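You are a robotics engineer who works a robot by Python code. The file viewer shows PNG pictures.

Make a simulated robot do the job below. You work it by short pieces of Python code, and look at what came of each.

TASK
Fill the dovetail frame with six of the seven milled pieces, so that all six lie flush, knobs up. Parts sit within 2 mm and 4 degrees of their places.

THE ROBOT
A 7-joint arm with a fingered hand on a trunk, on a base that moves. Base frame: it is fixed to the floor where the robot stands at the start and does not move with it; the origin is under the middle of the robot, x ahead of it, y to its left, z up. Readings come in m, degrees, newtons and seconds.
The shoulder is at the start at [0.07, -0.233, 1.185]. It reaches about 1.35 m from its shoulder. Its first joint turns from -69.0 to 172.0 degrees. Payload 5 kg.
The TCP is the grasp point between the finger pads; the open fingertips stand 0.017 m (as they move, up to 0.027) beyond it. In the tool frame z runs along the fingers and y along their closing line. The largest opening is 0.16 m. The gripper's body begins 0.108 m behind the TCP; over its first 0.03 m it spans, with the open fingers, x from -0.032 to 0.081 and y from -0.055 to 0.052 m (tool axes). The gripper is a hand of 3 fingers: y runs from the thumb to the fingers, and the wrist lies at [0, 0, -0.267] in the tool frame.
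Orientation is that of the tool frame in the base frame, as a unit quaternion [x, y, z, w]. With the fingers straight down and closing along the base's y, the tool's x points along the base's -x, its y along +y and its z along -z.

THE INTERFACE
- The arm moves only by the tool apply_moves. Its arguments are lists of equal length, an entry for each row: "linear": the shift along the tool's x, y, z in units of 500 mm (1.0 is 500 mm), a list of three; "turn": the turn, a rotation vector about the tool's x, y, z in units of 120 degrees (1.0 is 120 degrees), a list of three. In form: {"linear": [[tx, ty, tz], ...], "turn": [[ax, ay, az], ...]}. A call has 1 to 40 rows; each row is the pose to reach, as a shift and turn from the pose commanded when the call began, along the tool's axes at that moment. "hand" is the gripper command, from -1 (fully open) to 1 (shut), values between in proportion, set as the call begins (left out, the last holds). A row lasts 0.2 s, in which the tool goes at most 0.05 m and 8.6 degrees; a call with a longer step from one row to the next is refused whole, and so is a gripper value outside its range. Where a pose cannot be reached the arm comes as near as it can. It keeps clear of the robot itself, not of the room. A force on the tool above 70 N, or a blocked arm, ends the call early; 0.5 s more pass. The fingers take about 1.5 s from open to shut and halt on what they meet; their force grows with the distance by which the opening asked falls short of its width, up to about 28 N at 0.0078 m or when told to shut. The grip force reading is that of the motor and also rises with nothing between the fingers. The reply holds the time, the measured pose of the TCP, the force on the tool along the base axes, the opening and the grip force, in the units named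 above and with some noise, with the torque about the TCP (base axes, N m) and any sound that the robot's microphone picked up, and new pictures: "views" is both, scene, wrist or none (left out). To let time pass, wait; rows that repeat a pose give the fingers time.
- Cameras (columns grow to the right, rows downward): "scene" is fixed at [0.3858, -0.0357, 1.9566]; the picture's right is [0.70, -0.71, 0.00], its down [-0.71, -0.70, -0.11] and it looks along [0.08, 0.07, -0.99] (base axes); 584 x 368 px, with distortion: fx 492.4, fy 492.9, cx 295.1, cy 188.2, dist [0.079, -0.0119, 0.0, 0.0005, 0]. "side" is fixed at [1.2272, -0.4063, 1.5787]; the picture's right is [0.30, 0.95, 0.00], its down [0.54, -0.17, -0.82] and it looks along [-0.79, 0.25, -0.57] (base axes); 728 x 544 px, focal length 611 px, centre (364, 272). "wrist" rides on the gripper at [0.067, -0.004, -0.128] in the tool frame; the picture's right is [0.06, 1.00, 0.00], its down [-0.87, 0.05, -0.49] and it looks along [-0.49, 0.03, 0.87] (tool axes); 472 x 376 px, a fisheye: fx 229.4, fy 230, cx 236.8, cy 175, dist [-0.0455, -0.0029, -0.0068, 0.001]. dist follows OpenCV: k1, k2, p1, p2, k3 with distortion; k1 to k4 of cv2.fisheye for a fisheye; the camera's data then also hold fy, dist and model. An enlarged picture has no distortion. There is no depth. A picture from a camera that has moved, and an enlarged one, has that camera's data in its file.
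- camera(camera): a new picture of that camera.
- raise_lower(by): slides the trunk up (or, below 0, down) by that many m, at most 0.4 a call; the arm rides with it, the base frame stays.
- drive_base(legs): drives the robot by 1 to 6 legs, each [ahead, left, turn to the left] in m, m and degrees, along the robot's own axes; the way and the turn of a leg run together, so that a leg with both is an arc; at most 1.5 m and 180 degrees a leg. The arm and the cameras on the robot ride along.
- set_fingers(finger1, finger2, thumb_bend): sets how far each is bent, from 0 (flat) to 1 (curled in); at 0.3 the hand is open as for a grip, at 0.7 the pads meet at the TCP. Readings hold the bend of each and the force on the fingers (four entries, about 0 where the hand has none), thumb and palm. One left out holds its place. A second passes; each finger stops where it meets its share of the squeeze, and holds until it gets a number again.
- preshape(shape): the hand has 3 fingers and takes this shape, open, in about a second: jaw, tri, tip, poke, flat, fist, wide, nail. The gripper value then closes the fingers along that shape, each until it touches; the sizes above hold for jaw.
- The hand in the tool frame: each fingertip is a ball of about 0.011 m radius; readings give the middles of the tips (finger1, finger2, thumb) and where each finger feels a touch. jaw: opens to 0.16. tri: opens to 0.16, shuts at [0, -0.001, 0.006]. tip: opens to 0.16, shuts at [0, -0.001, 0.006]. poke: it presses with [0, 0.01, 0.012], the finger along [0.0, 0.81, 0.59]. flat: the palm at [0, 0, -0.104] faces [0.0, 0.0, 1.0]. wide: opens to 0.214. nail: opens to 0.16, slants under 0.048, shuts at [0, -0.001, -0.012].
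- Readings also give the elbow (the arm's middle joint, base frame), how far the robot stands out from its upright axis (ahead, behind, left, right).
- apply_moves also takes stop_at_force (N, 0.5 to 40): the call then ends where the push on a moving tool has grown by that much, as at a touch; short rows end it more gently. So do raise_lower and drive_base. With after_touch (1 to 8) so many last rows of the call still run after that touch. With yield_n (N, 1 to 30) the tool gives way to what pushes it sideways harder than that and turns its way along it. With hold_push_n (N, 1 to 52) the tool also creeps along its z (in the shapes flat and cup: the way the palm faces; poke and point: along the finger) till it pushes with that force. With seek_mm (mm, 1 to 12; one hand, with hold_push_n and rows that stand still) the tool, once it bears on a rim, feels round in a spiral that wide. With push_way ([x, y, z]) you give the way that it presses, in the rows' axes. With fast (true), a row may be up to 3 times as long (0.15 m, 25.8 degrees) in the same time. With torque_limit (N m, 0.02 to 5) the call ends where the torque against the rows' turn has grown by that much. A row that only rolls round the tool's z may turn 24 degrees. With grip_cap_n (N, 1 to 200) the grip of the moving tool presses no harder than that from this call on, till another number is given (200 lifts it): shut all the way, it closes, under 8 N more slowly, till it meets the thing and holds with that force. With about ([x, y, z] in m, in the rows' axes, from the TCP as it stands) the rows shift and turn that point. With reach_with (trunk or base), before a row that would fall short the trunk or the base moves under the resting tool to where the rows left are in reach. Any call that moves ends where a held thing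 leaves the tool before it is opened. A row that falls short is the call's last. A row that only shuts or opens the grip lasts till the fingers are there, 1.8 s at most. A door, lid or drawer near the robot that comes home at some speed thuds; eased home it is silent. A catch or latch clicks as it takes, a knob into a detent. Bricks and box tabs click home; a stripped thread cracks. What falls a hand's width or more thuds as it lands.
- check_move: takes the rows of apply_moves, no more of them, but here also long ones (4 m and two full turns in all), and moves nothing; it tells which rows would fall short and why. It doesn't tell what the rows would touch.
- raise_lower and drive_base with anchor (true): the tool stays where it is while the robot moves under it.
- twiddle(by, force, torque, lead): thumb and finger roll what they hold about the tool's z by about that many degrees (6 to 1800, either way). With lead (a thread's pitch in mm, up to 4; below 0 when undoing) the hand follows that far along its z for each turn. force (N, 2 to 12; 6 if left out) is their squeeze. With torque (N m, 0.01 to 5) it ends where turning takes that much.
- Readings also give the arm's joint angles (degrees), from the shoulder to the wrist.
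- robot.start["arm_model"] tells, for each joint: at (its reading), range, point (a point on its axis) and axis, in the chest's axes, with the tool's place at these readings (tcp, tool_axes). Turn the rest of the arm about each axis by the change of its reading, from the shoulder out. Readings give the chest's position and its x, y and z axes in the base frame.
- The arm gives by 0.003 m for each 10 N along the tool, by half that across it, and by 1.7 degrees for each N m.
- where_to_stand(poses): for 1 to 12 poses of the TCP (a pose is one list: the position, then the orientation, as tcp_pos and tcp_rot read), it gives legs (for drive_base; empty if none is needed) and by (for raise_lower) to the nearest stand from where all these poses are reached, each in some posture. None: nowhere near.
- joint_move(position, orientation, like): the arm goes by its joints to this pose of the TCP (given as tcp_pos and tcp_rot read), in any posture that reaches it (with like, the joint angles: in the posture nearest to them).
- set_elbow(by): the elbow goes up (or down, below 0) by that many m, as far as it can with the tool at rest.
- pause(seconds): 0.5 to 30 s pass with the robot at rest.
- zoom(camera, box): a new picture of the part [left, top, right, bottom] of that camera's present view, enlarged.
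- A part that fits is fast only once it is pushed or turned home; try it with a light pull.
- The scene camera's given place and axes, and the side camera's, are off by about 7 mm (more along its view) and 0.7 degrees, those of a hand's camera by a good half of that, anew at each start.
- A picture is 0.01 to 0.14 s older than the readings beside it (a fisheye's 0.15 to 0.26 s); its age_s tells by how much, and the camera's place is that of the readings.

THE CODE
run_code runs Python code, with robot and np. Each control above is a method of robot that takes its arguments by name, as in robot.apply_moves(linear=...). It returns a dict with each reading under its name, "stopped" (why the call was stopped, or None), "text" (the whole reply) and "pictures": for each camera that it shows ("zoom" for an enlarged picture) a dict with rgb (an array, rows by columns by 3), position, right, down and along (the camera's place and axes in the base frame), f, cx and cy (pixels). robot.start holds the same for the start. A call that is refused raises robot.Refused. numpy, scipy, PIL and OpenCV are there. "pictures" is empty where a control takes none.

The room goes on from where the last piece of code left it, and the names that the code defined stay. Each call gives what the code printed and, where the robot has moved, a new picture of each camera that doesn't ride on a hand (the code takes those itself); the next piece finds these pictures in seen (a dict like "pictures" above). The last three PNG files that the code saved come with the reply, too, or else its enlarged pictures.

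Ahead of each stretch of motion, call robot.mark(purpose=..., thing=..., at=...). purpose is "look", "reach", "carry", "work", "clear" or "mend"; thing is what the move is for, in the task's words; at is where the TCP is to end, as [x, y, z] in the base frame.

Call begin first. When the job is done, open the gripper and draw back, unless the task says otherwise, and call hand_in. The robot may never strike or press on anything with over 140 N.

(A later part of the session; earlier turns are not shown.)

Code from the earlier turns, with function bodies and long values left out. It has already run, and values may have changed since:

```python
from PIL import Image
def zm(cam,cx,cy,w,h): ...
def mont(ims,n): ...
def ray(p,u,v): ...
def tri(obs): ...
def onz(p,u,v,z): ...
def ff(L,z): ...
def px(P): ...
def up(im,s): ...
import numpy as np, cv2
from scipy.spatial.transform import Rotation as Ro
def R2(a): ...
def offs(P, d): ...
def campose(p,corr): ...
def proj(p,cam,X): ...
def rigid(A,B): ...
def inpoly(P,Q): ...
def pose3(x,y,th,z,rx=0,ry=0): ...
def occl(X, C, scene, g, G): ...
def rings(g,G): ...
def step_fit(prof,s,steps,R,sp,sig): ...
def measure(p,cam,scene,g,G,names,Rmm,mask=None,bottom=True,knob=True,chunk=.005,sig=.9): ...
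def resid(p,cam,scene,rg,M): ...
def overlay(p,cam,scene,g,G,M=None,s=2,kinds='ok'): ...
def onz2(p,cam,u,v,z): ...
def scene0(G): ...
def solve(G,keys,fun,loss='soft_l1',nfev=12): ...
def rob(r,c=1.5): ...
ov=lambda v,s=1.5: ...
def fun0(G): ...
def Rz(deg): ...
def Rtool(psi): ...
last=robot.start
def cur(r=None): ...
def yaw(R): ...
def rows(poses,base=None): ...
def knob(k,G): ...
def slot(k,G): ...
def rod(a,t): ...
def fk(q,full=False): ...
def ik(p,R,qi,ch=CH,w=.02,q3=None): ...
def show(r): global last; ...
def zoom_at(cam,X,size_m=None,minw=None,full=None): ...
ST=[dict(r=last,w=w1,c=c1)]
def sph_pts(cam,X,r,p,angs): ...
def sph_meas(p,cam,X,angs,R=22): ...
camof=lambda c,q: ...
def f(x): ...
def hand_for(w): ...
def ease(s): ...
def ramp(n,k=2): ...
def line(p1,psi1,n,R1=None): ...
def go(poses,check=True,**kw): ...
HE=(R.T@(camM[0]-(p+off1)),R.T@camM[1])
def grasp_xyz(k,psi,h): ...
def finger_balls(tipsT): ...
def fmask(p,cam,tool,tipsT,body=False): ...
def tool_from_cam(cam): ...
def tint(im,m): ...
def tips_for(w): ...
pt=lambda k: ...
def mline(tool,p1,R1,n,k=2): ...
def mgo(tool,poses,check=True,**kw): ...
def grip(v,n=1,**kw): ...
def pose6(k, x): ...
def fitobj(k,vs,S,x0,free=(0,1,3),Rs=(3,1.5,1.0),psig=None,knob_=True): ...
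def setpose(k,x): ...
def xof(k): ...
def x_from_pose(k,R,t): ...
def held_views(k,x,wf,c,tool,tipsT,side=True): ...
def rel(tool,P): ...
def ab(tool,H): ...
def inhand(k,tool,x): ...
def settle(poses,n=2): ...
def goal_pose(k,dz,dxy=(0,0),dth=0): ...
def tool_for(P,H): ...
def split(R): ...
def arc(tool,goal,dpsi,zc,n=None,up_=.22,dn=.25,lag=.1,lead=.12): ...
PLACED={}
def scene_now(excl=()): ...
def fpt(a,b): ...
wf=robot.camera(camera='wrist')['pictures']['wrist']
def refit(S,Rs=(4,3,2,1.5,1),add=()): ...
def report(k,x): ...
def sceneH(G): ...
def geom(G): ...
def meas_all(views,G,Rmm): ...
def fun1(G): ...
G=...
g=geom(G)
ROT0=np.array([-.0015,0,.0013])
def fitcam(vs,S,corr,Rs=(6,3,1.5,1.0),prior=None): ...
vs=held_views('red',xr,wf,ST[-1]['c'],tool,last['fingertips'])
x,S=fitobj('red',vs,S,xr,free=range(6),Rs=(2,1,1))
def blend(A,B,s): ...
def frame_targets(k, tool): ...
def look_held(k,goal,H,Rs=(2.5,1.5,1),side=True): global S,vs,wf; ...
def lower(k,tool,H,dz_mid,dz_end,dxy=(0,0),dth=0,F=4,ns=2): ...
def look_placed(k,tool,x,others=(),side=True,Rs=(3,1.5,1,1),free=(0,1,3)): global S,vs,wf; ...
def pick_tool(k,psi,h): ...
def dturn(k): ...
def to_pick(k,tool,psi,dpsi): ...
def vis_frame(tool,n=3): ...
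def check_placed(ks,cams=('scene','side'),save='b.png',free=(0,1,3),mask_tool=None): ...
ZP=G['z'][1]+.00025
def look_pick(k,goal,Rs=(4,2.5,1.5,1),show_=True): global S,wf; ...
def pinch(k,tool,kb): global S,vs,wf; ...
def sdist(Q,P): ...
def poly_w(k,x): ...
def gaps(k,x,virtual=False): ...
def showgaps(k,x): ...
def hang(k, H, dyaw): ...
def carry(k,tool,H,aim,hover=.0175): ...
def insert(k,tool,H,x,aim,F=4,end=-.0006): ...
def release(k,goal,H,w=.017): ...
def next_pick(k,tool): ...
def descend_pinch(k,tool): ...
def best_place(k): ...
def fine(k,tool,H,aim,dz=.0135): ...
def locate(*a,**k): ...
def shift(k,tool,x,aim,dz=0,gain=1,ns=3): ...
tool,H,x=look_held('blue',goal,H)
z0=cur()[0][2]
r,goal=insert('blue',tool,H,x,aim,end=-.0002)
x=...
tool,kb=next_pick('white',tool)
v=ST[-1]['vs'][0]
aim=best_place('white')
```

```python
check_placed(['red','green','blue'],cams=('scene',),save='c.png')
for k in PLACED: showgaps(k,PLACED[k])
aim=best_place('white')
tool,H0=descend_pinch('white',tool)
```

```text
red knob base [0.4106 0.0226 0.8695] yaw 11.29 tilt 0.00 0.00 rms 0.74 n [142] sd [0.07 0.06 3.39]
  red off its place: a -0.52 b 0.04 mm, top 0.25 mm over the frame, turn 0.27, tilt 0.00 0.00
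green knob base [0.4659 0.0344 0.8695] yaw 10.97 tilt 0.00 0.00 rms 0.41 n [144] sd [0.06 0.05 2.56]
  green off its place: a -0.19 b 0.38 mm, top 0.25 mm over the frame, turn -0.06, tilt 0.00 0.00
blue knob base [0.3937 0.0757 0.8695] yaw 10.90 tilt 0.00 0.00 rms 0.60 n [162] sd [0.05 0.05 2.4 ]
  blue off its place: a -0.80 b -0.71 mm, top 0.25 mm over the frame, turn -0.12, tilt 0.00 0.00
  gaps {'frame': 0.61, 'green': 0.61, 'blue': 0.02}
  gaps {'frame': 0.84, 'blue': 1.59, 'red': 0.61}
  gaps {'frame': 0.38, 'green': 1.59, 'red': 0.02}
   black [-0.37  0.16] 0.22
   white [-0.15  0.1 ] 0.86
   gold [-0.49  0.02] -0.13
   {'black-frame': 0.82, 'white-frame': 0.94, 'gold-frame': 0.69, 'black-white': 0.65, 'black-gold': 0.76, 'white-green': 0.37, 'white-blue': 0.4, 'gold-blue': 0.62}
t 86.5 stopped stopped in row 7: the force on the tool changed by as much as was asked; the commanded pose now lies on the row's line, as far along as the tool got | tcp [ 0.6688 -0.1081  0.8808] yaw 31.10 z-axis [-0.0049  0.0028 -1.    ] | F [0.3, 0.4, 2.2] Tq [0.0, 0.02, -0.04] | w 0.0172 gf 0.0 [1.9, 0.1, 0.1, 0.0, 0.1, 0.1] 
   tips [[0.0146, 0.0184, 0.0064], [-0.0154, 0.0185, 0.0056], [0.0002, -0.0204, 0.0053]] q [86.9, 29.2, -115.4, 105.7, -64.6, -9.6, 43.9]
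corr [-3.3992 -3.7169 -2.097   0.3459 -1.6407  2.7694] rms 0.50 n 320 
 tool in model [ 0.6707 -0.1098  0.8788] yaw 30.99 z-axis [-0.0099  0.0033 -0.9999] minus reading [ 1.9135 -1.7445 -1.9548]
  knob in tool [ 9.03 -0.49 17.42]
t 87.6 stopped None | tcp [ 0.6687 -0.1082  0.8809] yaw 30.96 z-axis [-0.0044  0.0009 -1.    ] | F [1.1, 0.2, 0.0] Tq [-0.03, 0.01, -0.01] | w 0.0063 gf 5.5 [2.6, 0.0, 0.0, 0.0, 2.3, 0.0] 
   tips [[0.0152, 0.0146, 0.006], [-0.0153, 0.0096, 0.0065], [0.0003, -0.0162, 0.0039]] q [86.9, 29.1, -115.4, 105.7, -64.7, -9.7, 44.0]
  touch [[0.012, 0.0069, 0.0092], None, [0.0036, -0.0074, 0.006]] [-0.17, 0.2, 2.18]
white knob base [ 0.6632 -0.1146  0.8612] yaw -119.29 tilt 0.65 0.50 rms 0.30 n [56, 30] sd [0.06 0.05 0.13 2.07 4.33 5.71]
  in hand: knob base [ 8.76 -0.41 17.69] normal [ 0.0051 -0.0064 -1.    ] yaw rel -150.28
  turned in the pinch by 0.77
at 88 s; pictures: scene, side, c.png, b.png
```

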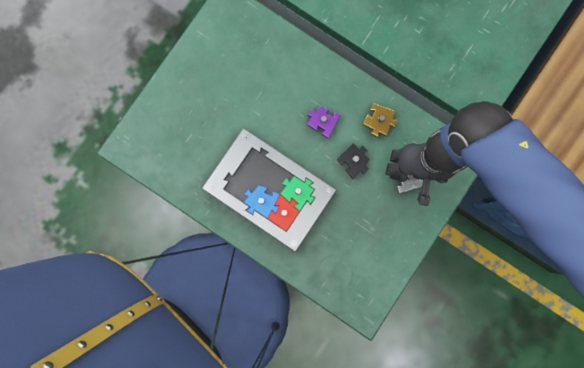

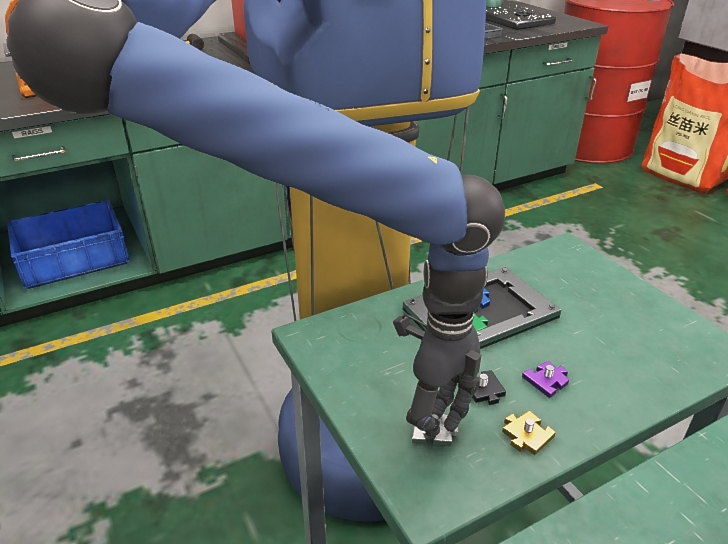

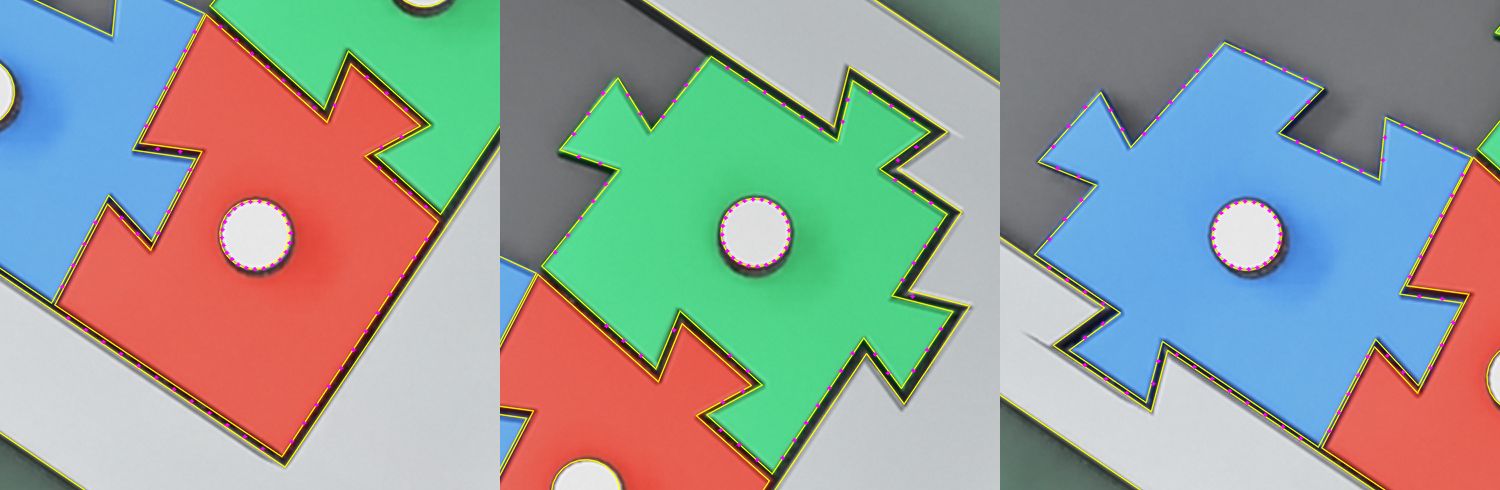

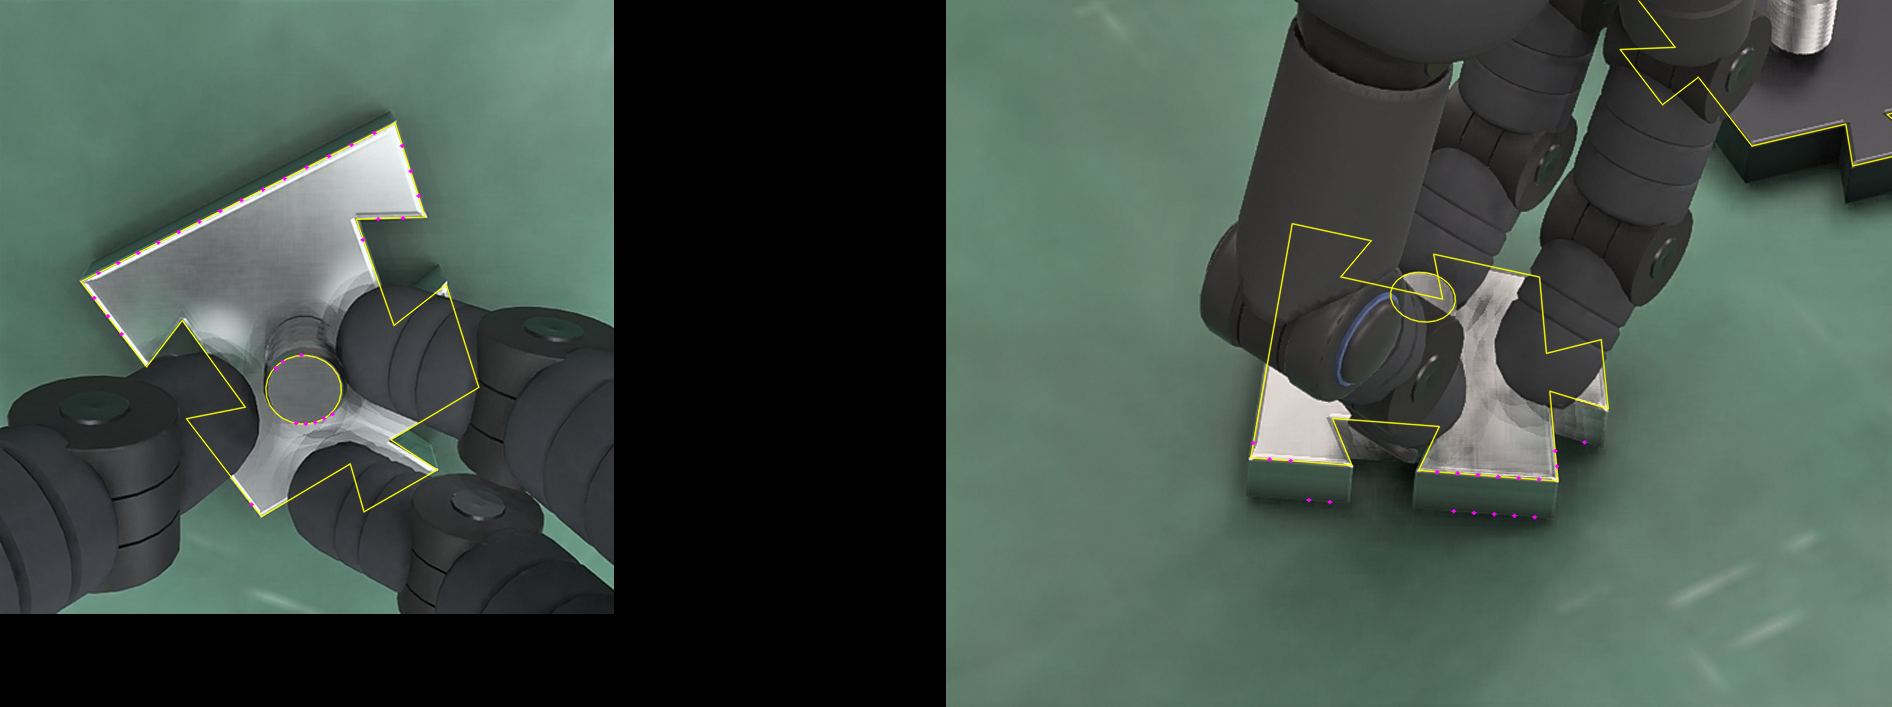

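```python
r=grip(1.0,n=3,grip_cap_n=12);print(r.get('touch'),r.get('mean force'))
def held_now(k,goal,x0):
    global wf,vs,S
    wf=robot.camera(camera='wrist')['pictures']['wrist'];S=scene_now()
    camE=(goal[0]+goal[1]@HE[0],goal[1]@HE[1]);nom=campose(wf,np.zeros(6));c0=np.r_[nom[1].T@(camE[0]-nom[0]),ROT0]
    vs=held_views(k,x0,wf,c0,goal,last['fingertips'])
    x,S=fitobj(k,vs,S,x0,free=range(6),Rs=(4,2,1,1),psig=[.003,.003,.0004,.1,.02,.02]);H=inhand(k,goal,x)
    print('  turned in the pinch by %.2f'%np.degrees(x[3]-G['p'+k][2]))
    Image.fromarray(mont([overlay(v['p'],v['cam'],S,g,G,v['M'],1.3) for v in vs],2)).save('b.png');return H
x0=xof('white');x0[3]+=np.radians(3);H0=held_now('white',tool,x0)
```

```text
t 88.4 stopped None | tcp [ 0.6688 -0.1081  0.881 ] yaw 31.10 z-axis [-0.0044  0.0009 -1.    ] | F [0.0, -0.7, 0.6] Tq [-0.01, 0.0, 0.02] | w 0.0047 gf 5.2 [3.5, 0.1, 0.0, 0.0, 4.7, 0.0] 
   tips [[0.0152, 0.0146, 0.006], [-0.0154, 0.0066, 0.0048], [0.0001, -0.0149, 0.0057]] q [86.9, 29.1, -115.4, 105.8, -64.7, -9.7, 44.0]
[[0.0122, 0.005, 0.0074], None, [0.0036, -0.008, 0.007]] [0.44, -0.51, 0.77]
white knob base [ 0.6636 -0.1149  0.8617] yaw -116.76 tilt -0.31 0.46 rms 0.33 n [46, 31] sd [ 0.09  0.06  0.2   2.89  4.73 10.16]
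  in hand: knob base [ 8.58 -0.83 17.22] normal [-0.0029  0.0085 -1.    ] yaw rel -147.75
  turned in the pinch by 3.29
at 88 s; pictures: scene, side, b.png
```

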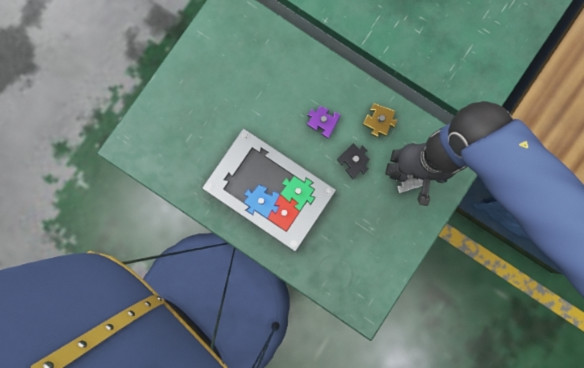

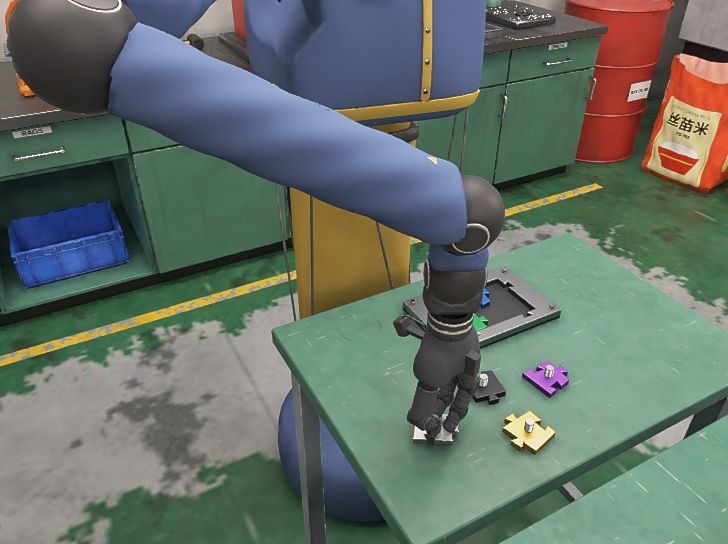

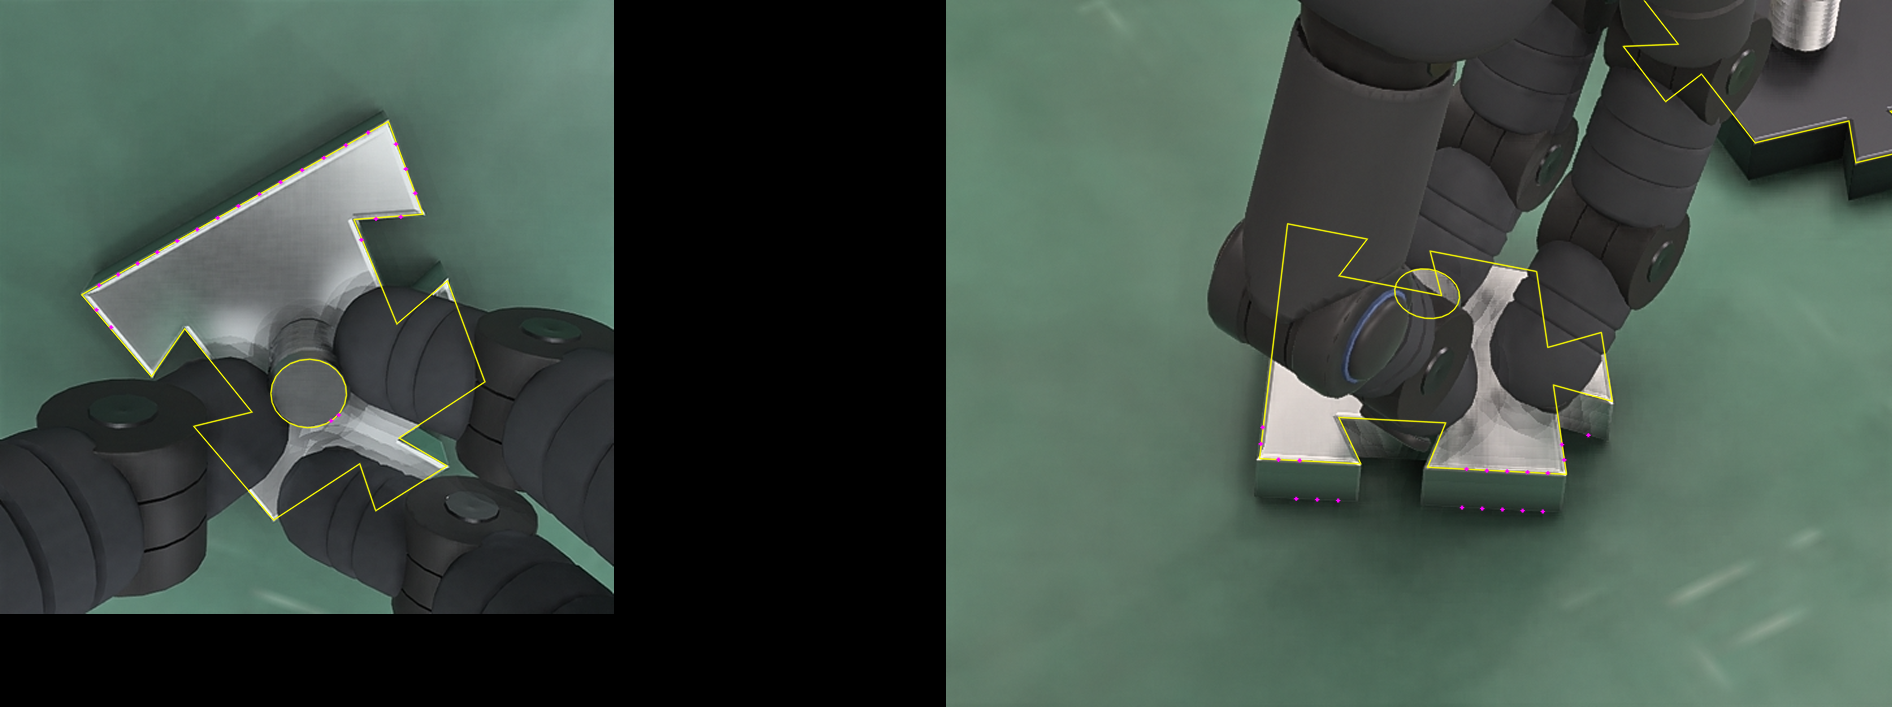

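```python
NRM=np.array([.032,.058,-.998]);NRM/=np.linalg.norm(NRM)
H=hang('white',H0,2.5)
_settle=settle
def settle(poses,n=2): return poses+[poses[-1]]*max(n,3)
goal=carry('white',tool,H,aim);print(last.get('touch'))
tool,H,x=look_held('white',goal,H,Rs=(4,2.5,1.5,1));showgaps('white',x)
```

```text
t 93.1 stopped None | tcp [0.4403 0.0947 0.9035] yaw 157.27 z-axis [ 0.0074 -0.0647 -0.9979] | F [-0.1, -0.4, -1.1] Tq [0.04, 0.02, 0.02] | w 0.0031 gf 11.8 [8.5, 0.0, 0.1, 0.0, 10.3, 0.0] 
   tips [[0.0155, 0.0143, 0.0067], [-0.0153, 0.0023, 0.0034], [-0.0001, -0.0126, 0.0048]] q [91.2, -0.1, -121.0, 120.7, -65.9, -13.1, -39.3]
[[0.0123, 0.0067, 0.0064], None, [0.0025, -0.007, 0.0064]]
corr [ 1.6066 -2.6924 -1.7004  1.5817  1.5662  2.0177] rms 0.46 n 589 
 tool in model [0.4419 0.0907 0.9015] yaw 157.19 z-axis [ 0.0126 -0.07   -0.9975] minus reading [ 1.6186 -4.0006 -2.0328]
  tool vs goal [-0.84 -1.59 -2.22] yaw 0.06
white knob base [0.4501 0.0868 0.8837] yaw 14.67 tilt -0.70 0.37 rms 0.55 n [45, 78] sd [0.07 0.09 0.12 3.31 3.68 5.26]
  in hand: knob base [ 8.4  -0.64 18.13] normal [ 0.04    0.0458 -0.9981] yaw rel -142.52
  white off its place: a -1.44 b -2.29 mm, top 14.46 mm over the frame, turn 3.64, tilt -0.70 0.37
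  gaps {'frame': 0.82, 'green': -1.79, 'blue': -2.43, 'red': 1.24}
at 93 s; pictures: scene, side, b.png
```

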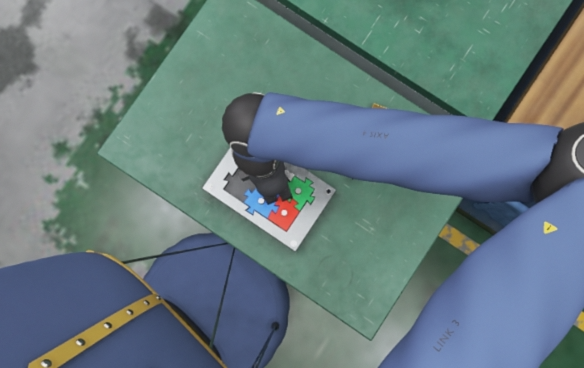

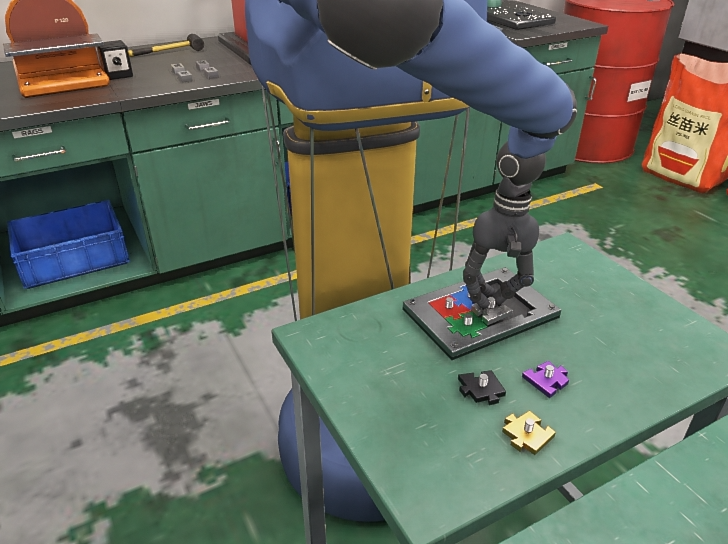

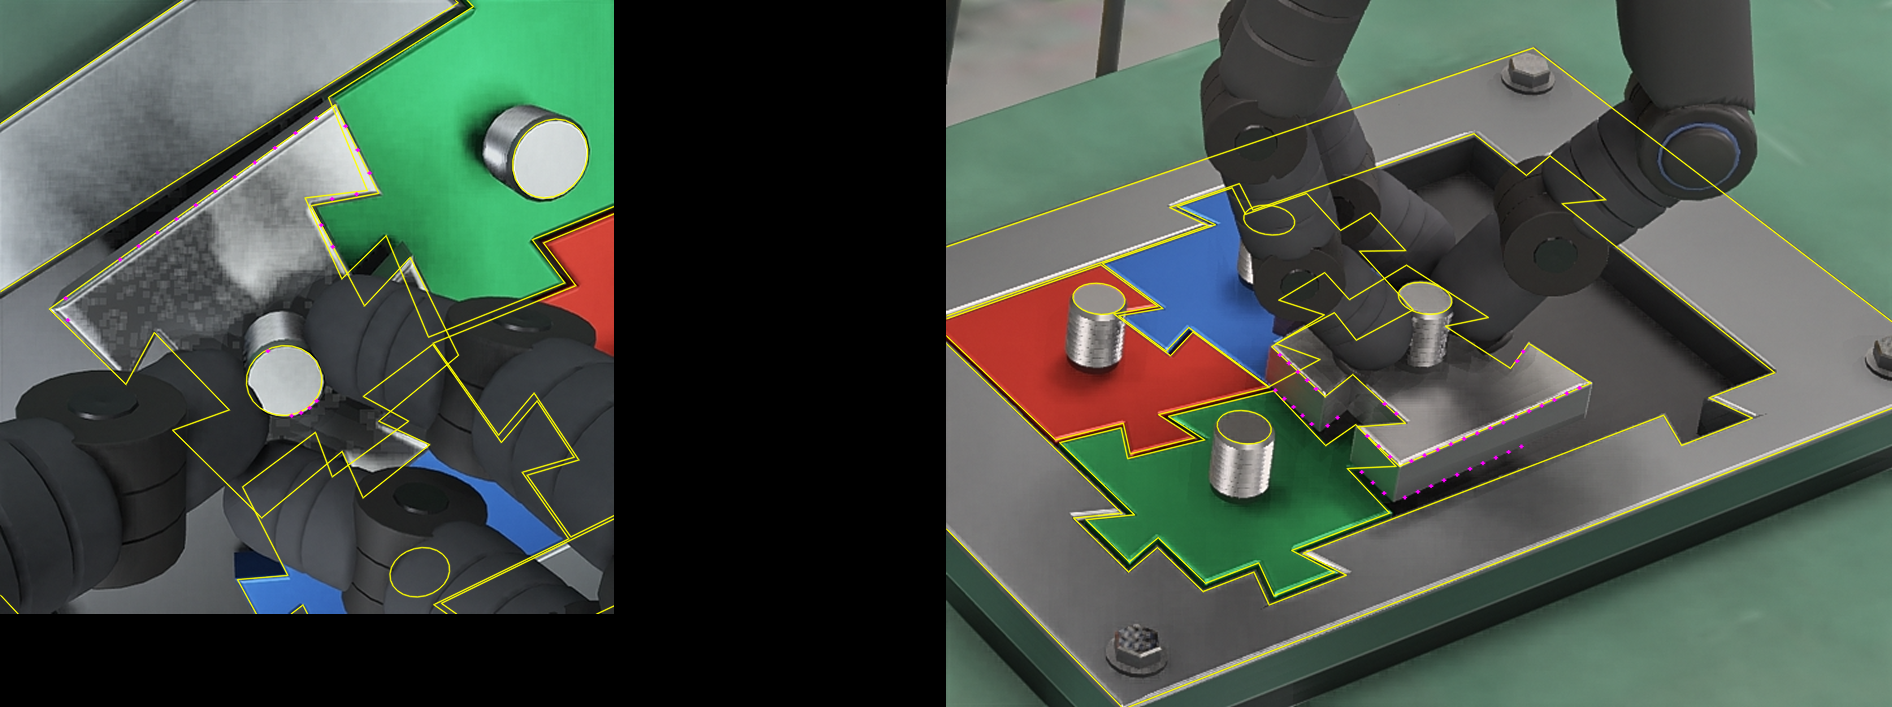

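```python
r,goal=fine('white',tool,H,aim,dz=.0135)
tool,H,x=look_held('white',goal,H);showgaps('white',x);print('aim',R2(G['pframe'][2]).T@aim[0]*1e3,np.degrees(aim[1]))
```

```text
t 94.7 stopped None | tcp [0.4424 0.0962 0.9036] yaw 154.57 z-axis [ 0.0167 -0.053  -0.9985] | F [-0.2, 0.0, -0.3] Tq [0.02, -0.01, 0.03] | w 0.0031 gf 11.4 [8.6, 0.0, 0.0, 0.0, 10.5, 0.1] 
   tips [[0.0155, 0.0143, 0.0067], [-0.0153, 0.0023, 0.0034], [-0.0001, -0.0126, 0.0048]] q [91.0, 0.1, -120.8, 120.9, -65.9, -14.0, -36.8]
corr [ 1.2742 -3.743  -1.9016  1.9118  1.5368  1.8194] rms 0.47 n 575 
 tool in model [0.4428 0.093  0.9015] yaw 154.58 z-axis [ 0.0201 -0.0592 -0.998 ] minus reading [ 0.4375 -3.2011 -2.0521]
  tool vs goal [ 0.04 -0.47  1.05] yaw 0.19
white knob base [0.451  0.0889 0.8837] yaw 12.09 tilt -0.16 -0.13 rms 0.57 n [43, 78] sd [0.08 0.09 0.13 3.62 4.48 5.34]
  in hand: knob base [ 8.38 -0.58 18.22] normal [ 0.0403  0.0433 -0.9982] yaw rel -142.48
  white off its place: a -0.17 b -0.41 mm, top 14.50 mm over the frame, turn 1.07, tilt -0.16 -0.13
  gaps {'frame': 0.85, 'green': -0.21, 'blue': 0.26, 'red': 1.93}
aim [-0.1493  0.1035] 0.8605174736169936
at 95 s; pictures: scene, side, b.png
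```

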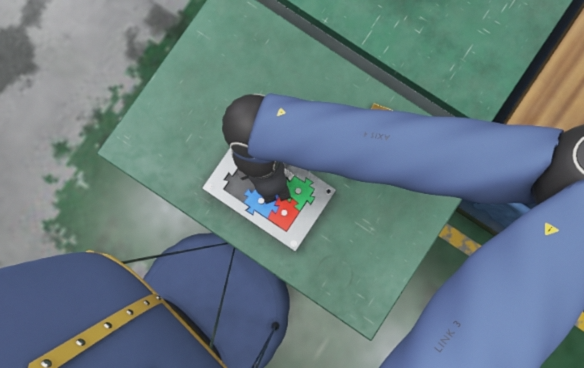

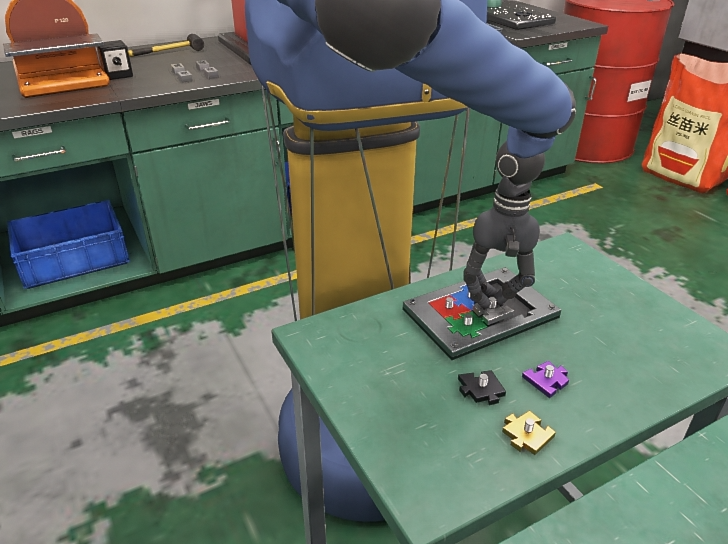

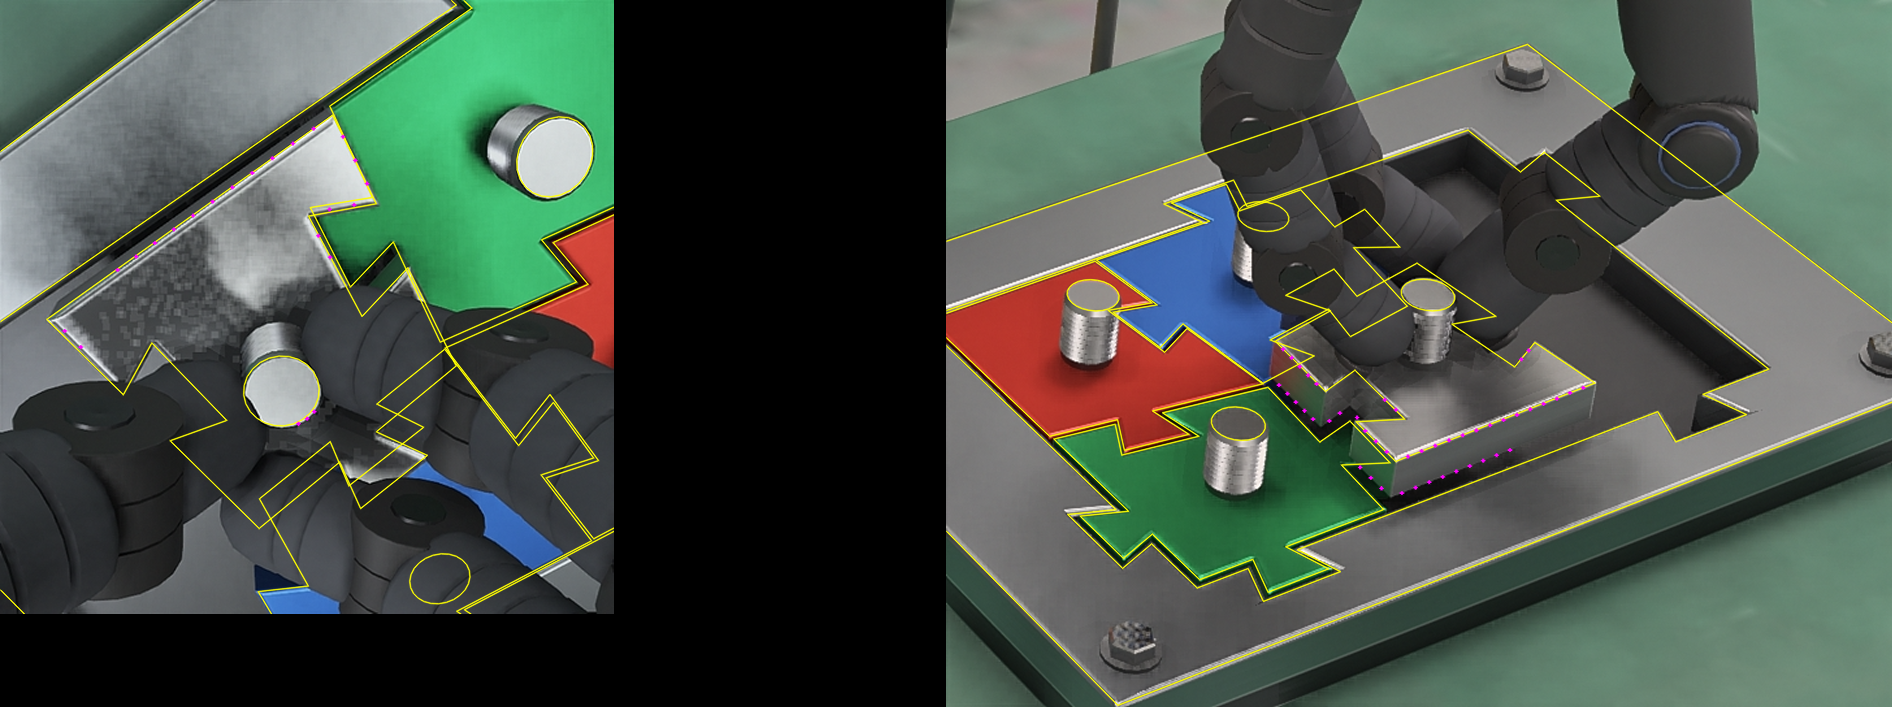

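```python
def insert(k,tool,H,x,aim,F=4,end=-.0003,gain=.9):
    dxy=slot(k,G)+aim[0]-x[:2];dth=(G['pframe'][2]+aim[1]-x[3]+np.pi)%(2*np.pi)-np.pi
    Q=Ro.from_rotvec([0,0,dth*gain]).as_matrix();R=Q@tool[1];p=x[:3]+Q@(tool[0]-x[:3])+np.r_[dxy*gain,0]
    dz=x[2]-(ZP+end);free=max(x[2]-ZP-.012,.0004);steps=[free*.4,free,free+.0012]+list(np.linspace(free+.0012,dz,5)[1:])
    P=[(p-[0,0,s],R) for s in steps]
    return mgo(tool,_settle(P,2),stop_at_force=F),P[-1]
z0=cur()[0][2]
r,goal=insert('white',tool,H,x,aim)
sank=z0-cur()[0][2];print('sank',sank)
if sank>.012: tool,x=release('white',goal,H)
else:
    tool,H,x=look_held('white',(np.r_[goal[0][:2],tool[0][2]-sank],goal[1]),H);showgaps('white',x)
```

```text
t 96.7 stopped None | tcp [0.4417 0.097  0.8891] yaw 153.98 z-axis [ 0.0169 -0.0511 -0.9986] | F [-0.3, -0.4, 0.4] Tq [0.04, 0.04, -0.02] | w 0.0031 gf 12.3 [9.3, 0.1, 0.1, 0.0, 10.6, 0.1] 
   tips [[0.0155, 0.0143, 0.0067], [-0.0153, 0.0023, 0.0034], [-0.0001, -0.0126, 0.0048]] q [89.8, 0.0, -121.6, 119.8, -65.4, -15.0, -37.2]
sank 0.014499999999999957
corr [ 3.3762 -4.7408 -1.317  -0.4168 -0.9565  2.5938] rms 0.49 n 610 
 tool in model [0.4431 0.0929 0.8871] yaw 154.02 z-axis [ 0.0186 -0.0548 -0.9983] minus reading [ 1.4229 -4.1169 -2.0063]
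  tool vs goal [ 0.34 -0.6   0.09] yaw -0.37
white knob base [0.4512 0.0886 0.8696] yaw 12.04 tilt -1.52 0.29 rms 0.59 n [51, 56] sd [0.07 0.1  0.14 3.51 5.65 5.53]
  in hand: knob base [ 8.38 -0.43 17.87] normal [ 0.0337  0.015  -0.9993] yaw rel -141.98
  white off its place: a -0.06 b -0.67 mm, top 0.37 mm over the frame, turn 1.02, tilt -1.52 0.29
t 97.9 stopped None | tcp [0.4419 0.0972 0.8894] yaw 153.98 z-axis [ 0.0169 -0.0511 -0.9986] | F [0.5, -0.3, -0.2] Tq [0.02, -0.01, 0.02] | w 0.0181 gf 0.0 [0.0, 0.1, 0.1, 0.1, 0.0, 0.1] 
   tips [[0.0151, 0.0189, 0.006], [-0.0143, 0.0182, 0.0064], [0.0002, -0.0199, 0.0042]] q [89.8, 0.0, -121.6, 119.8, -65.4, -14.9, -37.2]
corr [ 3.5639 -5.1794 -1.3541 -2.0083 -1.4299  2.6999] rms 0.52 n 543 
 tool in model [0.4434 0.0928 0.8873] yaw 154.02 z-axis [ 0.0176 -0.054  -0.9984] minus reading [ 1.4924 -4.3526 -2.0879]
white knob base [0.4514 0.0887 0.8695] yaw 11.30 tilt 0.00 0.00 rms 0.67 n [60, 56] sd [0.04 0.07 2.43]
  white off its place: a 0.22 b -0.67 mm, top 0.25 mm over the frame, turn 0.28, tilt 0.00 0.00
  gaps {'frame': 0.88, 'green': -0.17, 'blue': 0.36, 'red': 1.96}
at 98 s; pictures: scene, side, b.png
```

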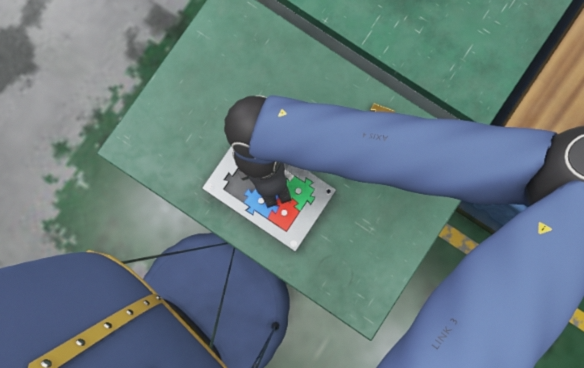

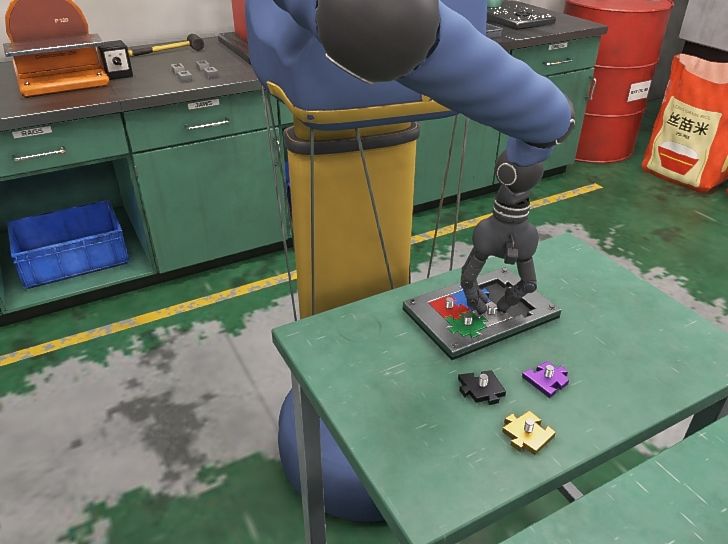

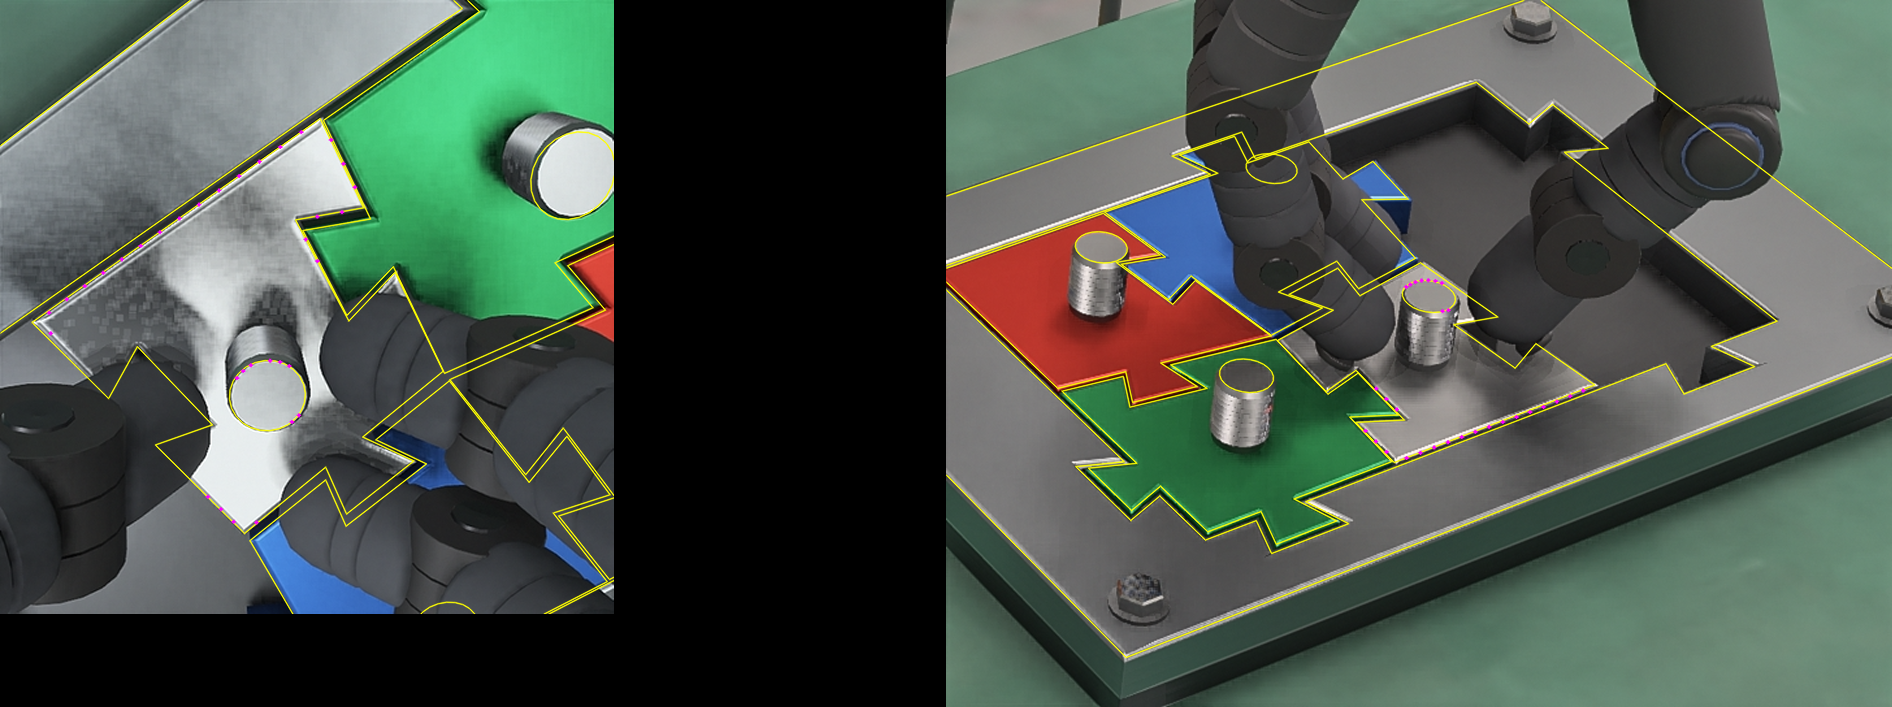

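```python
PINCH_TURN=7
tool,kb=next_pick('black',tool)
v=ST[-1]['vs'][0];Image.fromarray(overlay(v['p'],campose(v['p'],ST[-1]['c']),scene_now(),g,G,v['M'],1.5)).save('a.png')
```

```text
psi 152.28463476455343
t 101.5 stopped None | tcp [0.5987 0.0034 0.901 ] yaw 152.34 z-axis [-0.0029 -0.0034 -1.    ] | F [0.4, -0.1, 0.2] Tq [0.02, -0.02, 0.0] | w 0.0188 gf 0.0 [0.0, 0.1, 0.0, 0.1, 0.1, 0.0] 
   tips [[0.0151, 0.0189, 0.006], [-0.0146, 0.0187, 0.0063], [0.0002, -0.0199, 0.0042]] q [93.8, 15.8, -122.8, 112.1, -59.3, -7.9, -59.4]
corr [ 0.499  -3.2508 -1.1459  1.3117 -0.8268  1.6888] rms 0.56 n 436 
 tool in model [ 0.5995 -0.0001  0.8996] yaw 152.40 z-axis [-0.0024 -0.0075 -1.    ] minus reading [ 0.7734 -3.5486 -1.3754]
  knob in tool [ 8.96  0.53 38.15]
at 102 s; pictures: scene, side, a.png
```

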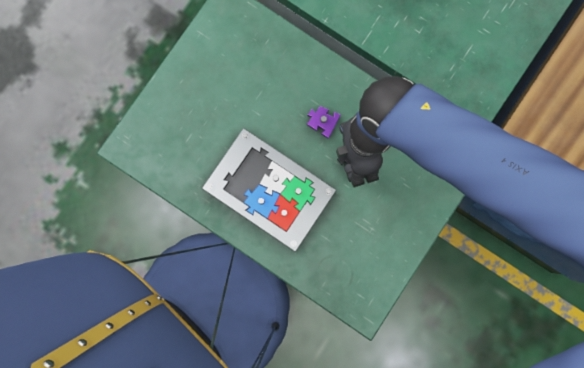

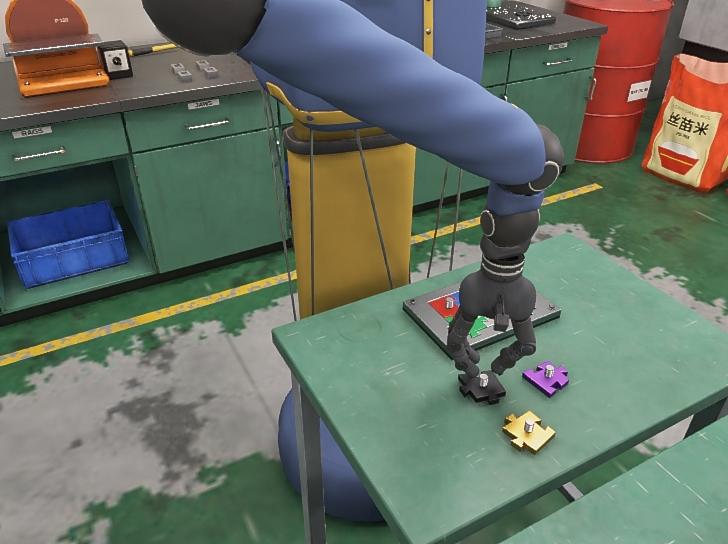

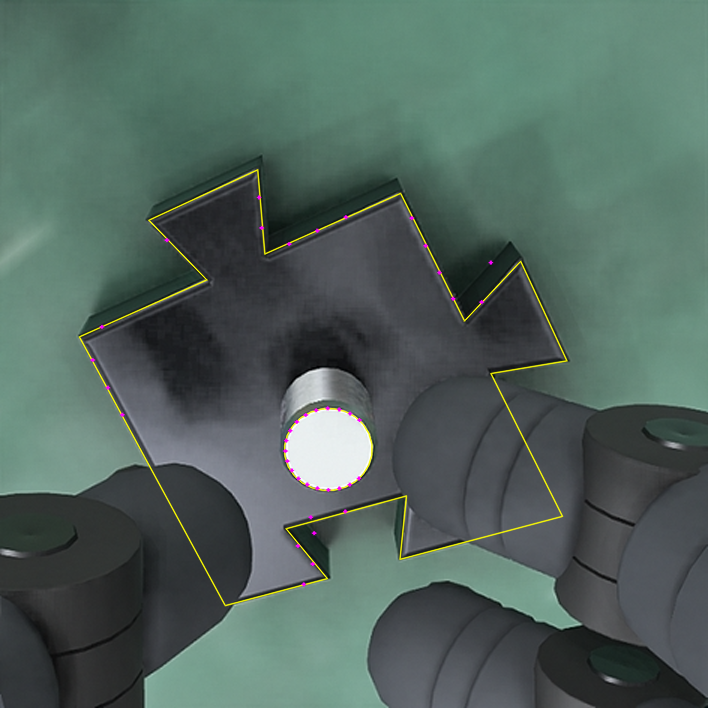

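```python
check_placed(['red','green','blue','white'],cams=('scene',),save='c.png')
for k in PLACED: showgaps(k,PLACED[k])
aim=best_place('black')
settle=_settle;GH=.0191
tool,H0=descend_pinch('black',tool)
```

```text
red knob base [0.4105 0.0226 0.8695] yaw 11.74 tilt 0.00 0.00 rms 0.69 n [136] sd [0.07 0.07 3.9 ]
  red off its place: a -0.63 b 0.11 mm, top 0.25 mm over the frame, turn 0.72, tilt 0.00 0.00
green knob base [0.4659 0.0341 0.8695] yaw 10.70 tilt 0.00 0.00 rms 0.60 n [124] sd [0.06 0.06 3.67]
  green off its place: a -0.21 b 0.06 mm, top 0.25 mm over the frame, turn -0.32, tilt 0.00 0.00
blue knob base [0.3938 0.0757 0.8695] yaw 10.94 tilt 0.00 0.00 rms 0.59 n [158] sd [0.06 0.05 2.51]
  blue off its place: a -0.71 b -0.71 mm, top 0.25 mm over the frame, turn -0.08, tilt 0.00 0.00
white knob base [0.4517 0.0892 0.8695] yaw 11.05 tilt 0.00 0.00 rms 0.66 n [135] sd [0.06 0.05 2.51]
  white off its place: a 0.55 b -0.22 mm, top 0.25 mm over the frame, turn 0.03, tilt 0.00 0.00
  gaps {'frame': 0.31, 'white': 2.57, 'green': 0.46, 'blue': -0.23}
  gaps {'frame': 0.81, 'white': 0.44, 'blue': 1.64, 'red': 0.46}
  gaps {'frame': 0.49, 'white': 0.22, 'green': 1.64, 'red': -0.23}
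  gaps {'frame': 0.67, 'green': 0.44, 'blue': 0.22, 'red': 2.57}
   black [ 0.1  -0.16] 0.44
   gold [-0.37 -0.19] -0.25
   {'black-frame': 0.97, 'gold-frame': 0.75, 'black-white': 0.73, 'black-gold': 0.69, 'gold-blue': 0.63}
t 103.1 stopped None | tcp [0.5992 0.002  0.8819] yaw 152.34 z-axis [-0.0029 -0.0034 -1.    ] | F [-0.3, 0.5, -0.8] Tq [-0.03, -0.01, 0.0] | w 0.0188 gf 0.0 [0.1, 0.1, 0.0, 0.1, 0.0, 0.0] 
   tips [[0.0151, 0.0189, 0.006], [-0.0146, 0.0187, 0.0063], [0.0002, -0.0199, 0.0042]] q [92.3, 15.5, -123.5, 110.8, -58.6, -8.9, -60.3]
corr [ 1.4541 -1.0716 -1.4326 -1.0273 -1.3353  2.3474] rms 0.46 n 365 
 tool in model [ 0.5998 -0.001   0.8804] yaw 152.39 z-axis [-0.0022 -0.008  -1.    ] minus reading [ 0.63   -3.048  -1.4666]
  knob in tool [ 8.25  0.04 18.96]
t 104.4 stopped None | tcp [0.5996 0.0018 0.8816] yaw 152.34 z-axis [-0.0048 -0.0029 -1.    ] | F [0.2, 1.9, -1.2] Tq [-0.03, 0.0, -0.02] | w 0.0049 gf 9.8 [5.5, 0.0, 0.0, 0.0, 5.6, 0.0] 
   tips [[0.0147, 0.015, 0.0075], [-0.0149, 0.0059, 0.0034], [-0.0008, -0.0132, 0.0031]] q [92.3, 15.5, -123.5, 110.7, -58.6, -8.9, -60.4]
  touch [[0.0109, 0.0086, 0.0056], None, [0.0042, -0.0052, 0.0034]] [-0.03, -0.21, 0.48]
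black knob base [ 0.6064 -0.0047  0.8607] yaw -0.71 tilt 0.24 -0.16 rms 0.55 n [38, 77] sd [0.09 0.07 0.14 3.42 4.04 5.25]
  in hand: knob base [ 7.51  0.06 19.71] normal [ 0.0013  0.0132 -0.9999] yaw rel -153.10
  turned in the pinch by -0.02
at 104 s; pictures: scene, side, c.png, b.png
```

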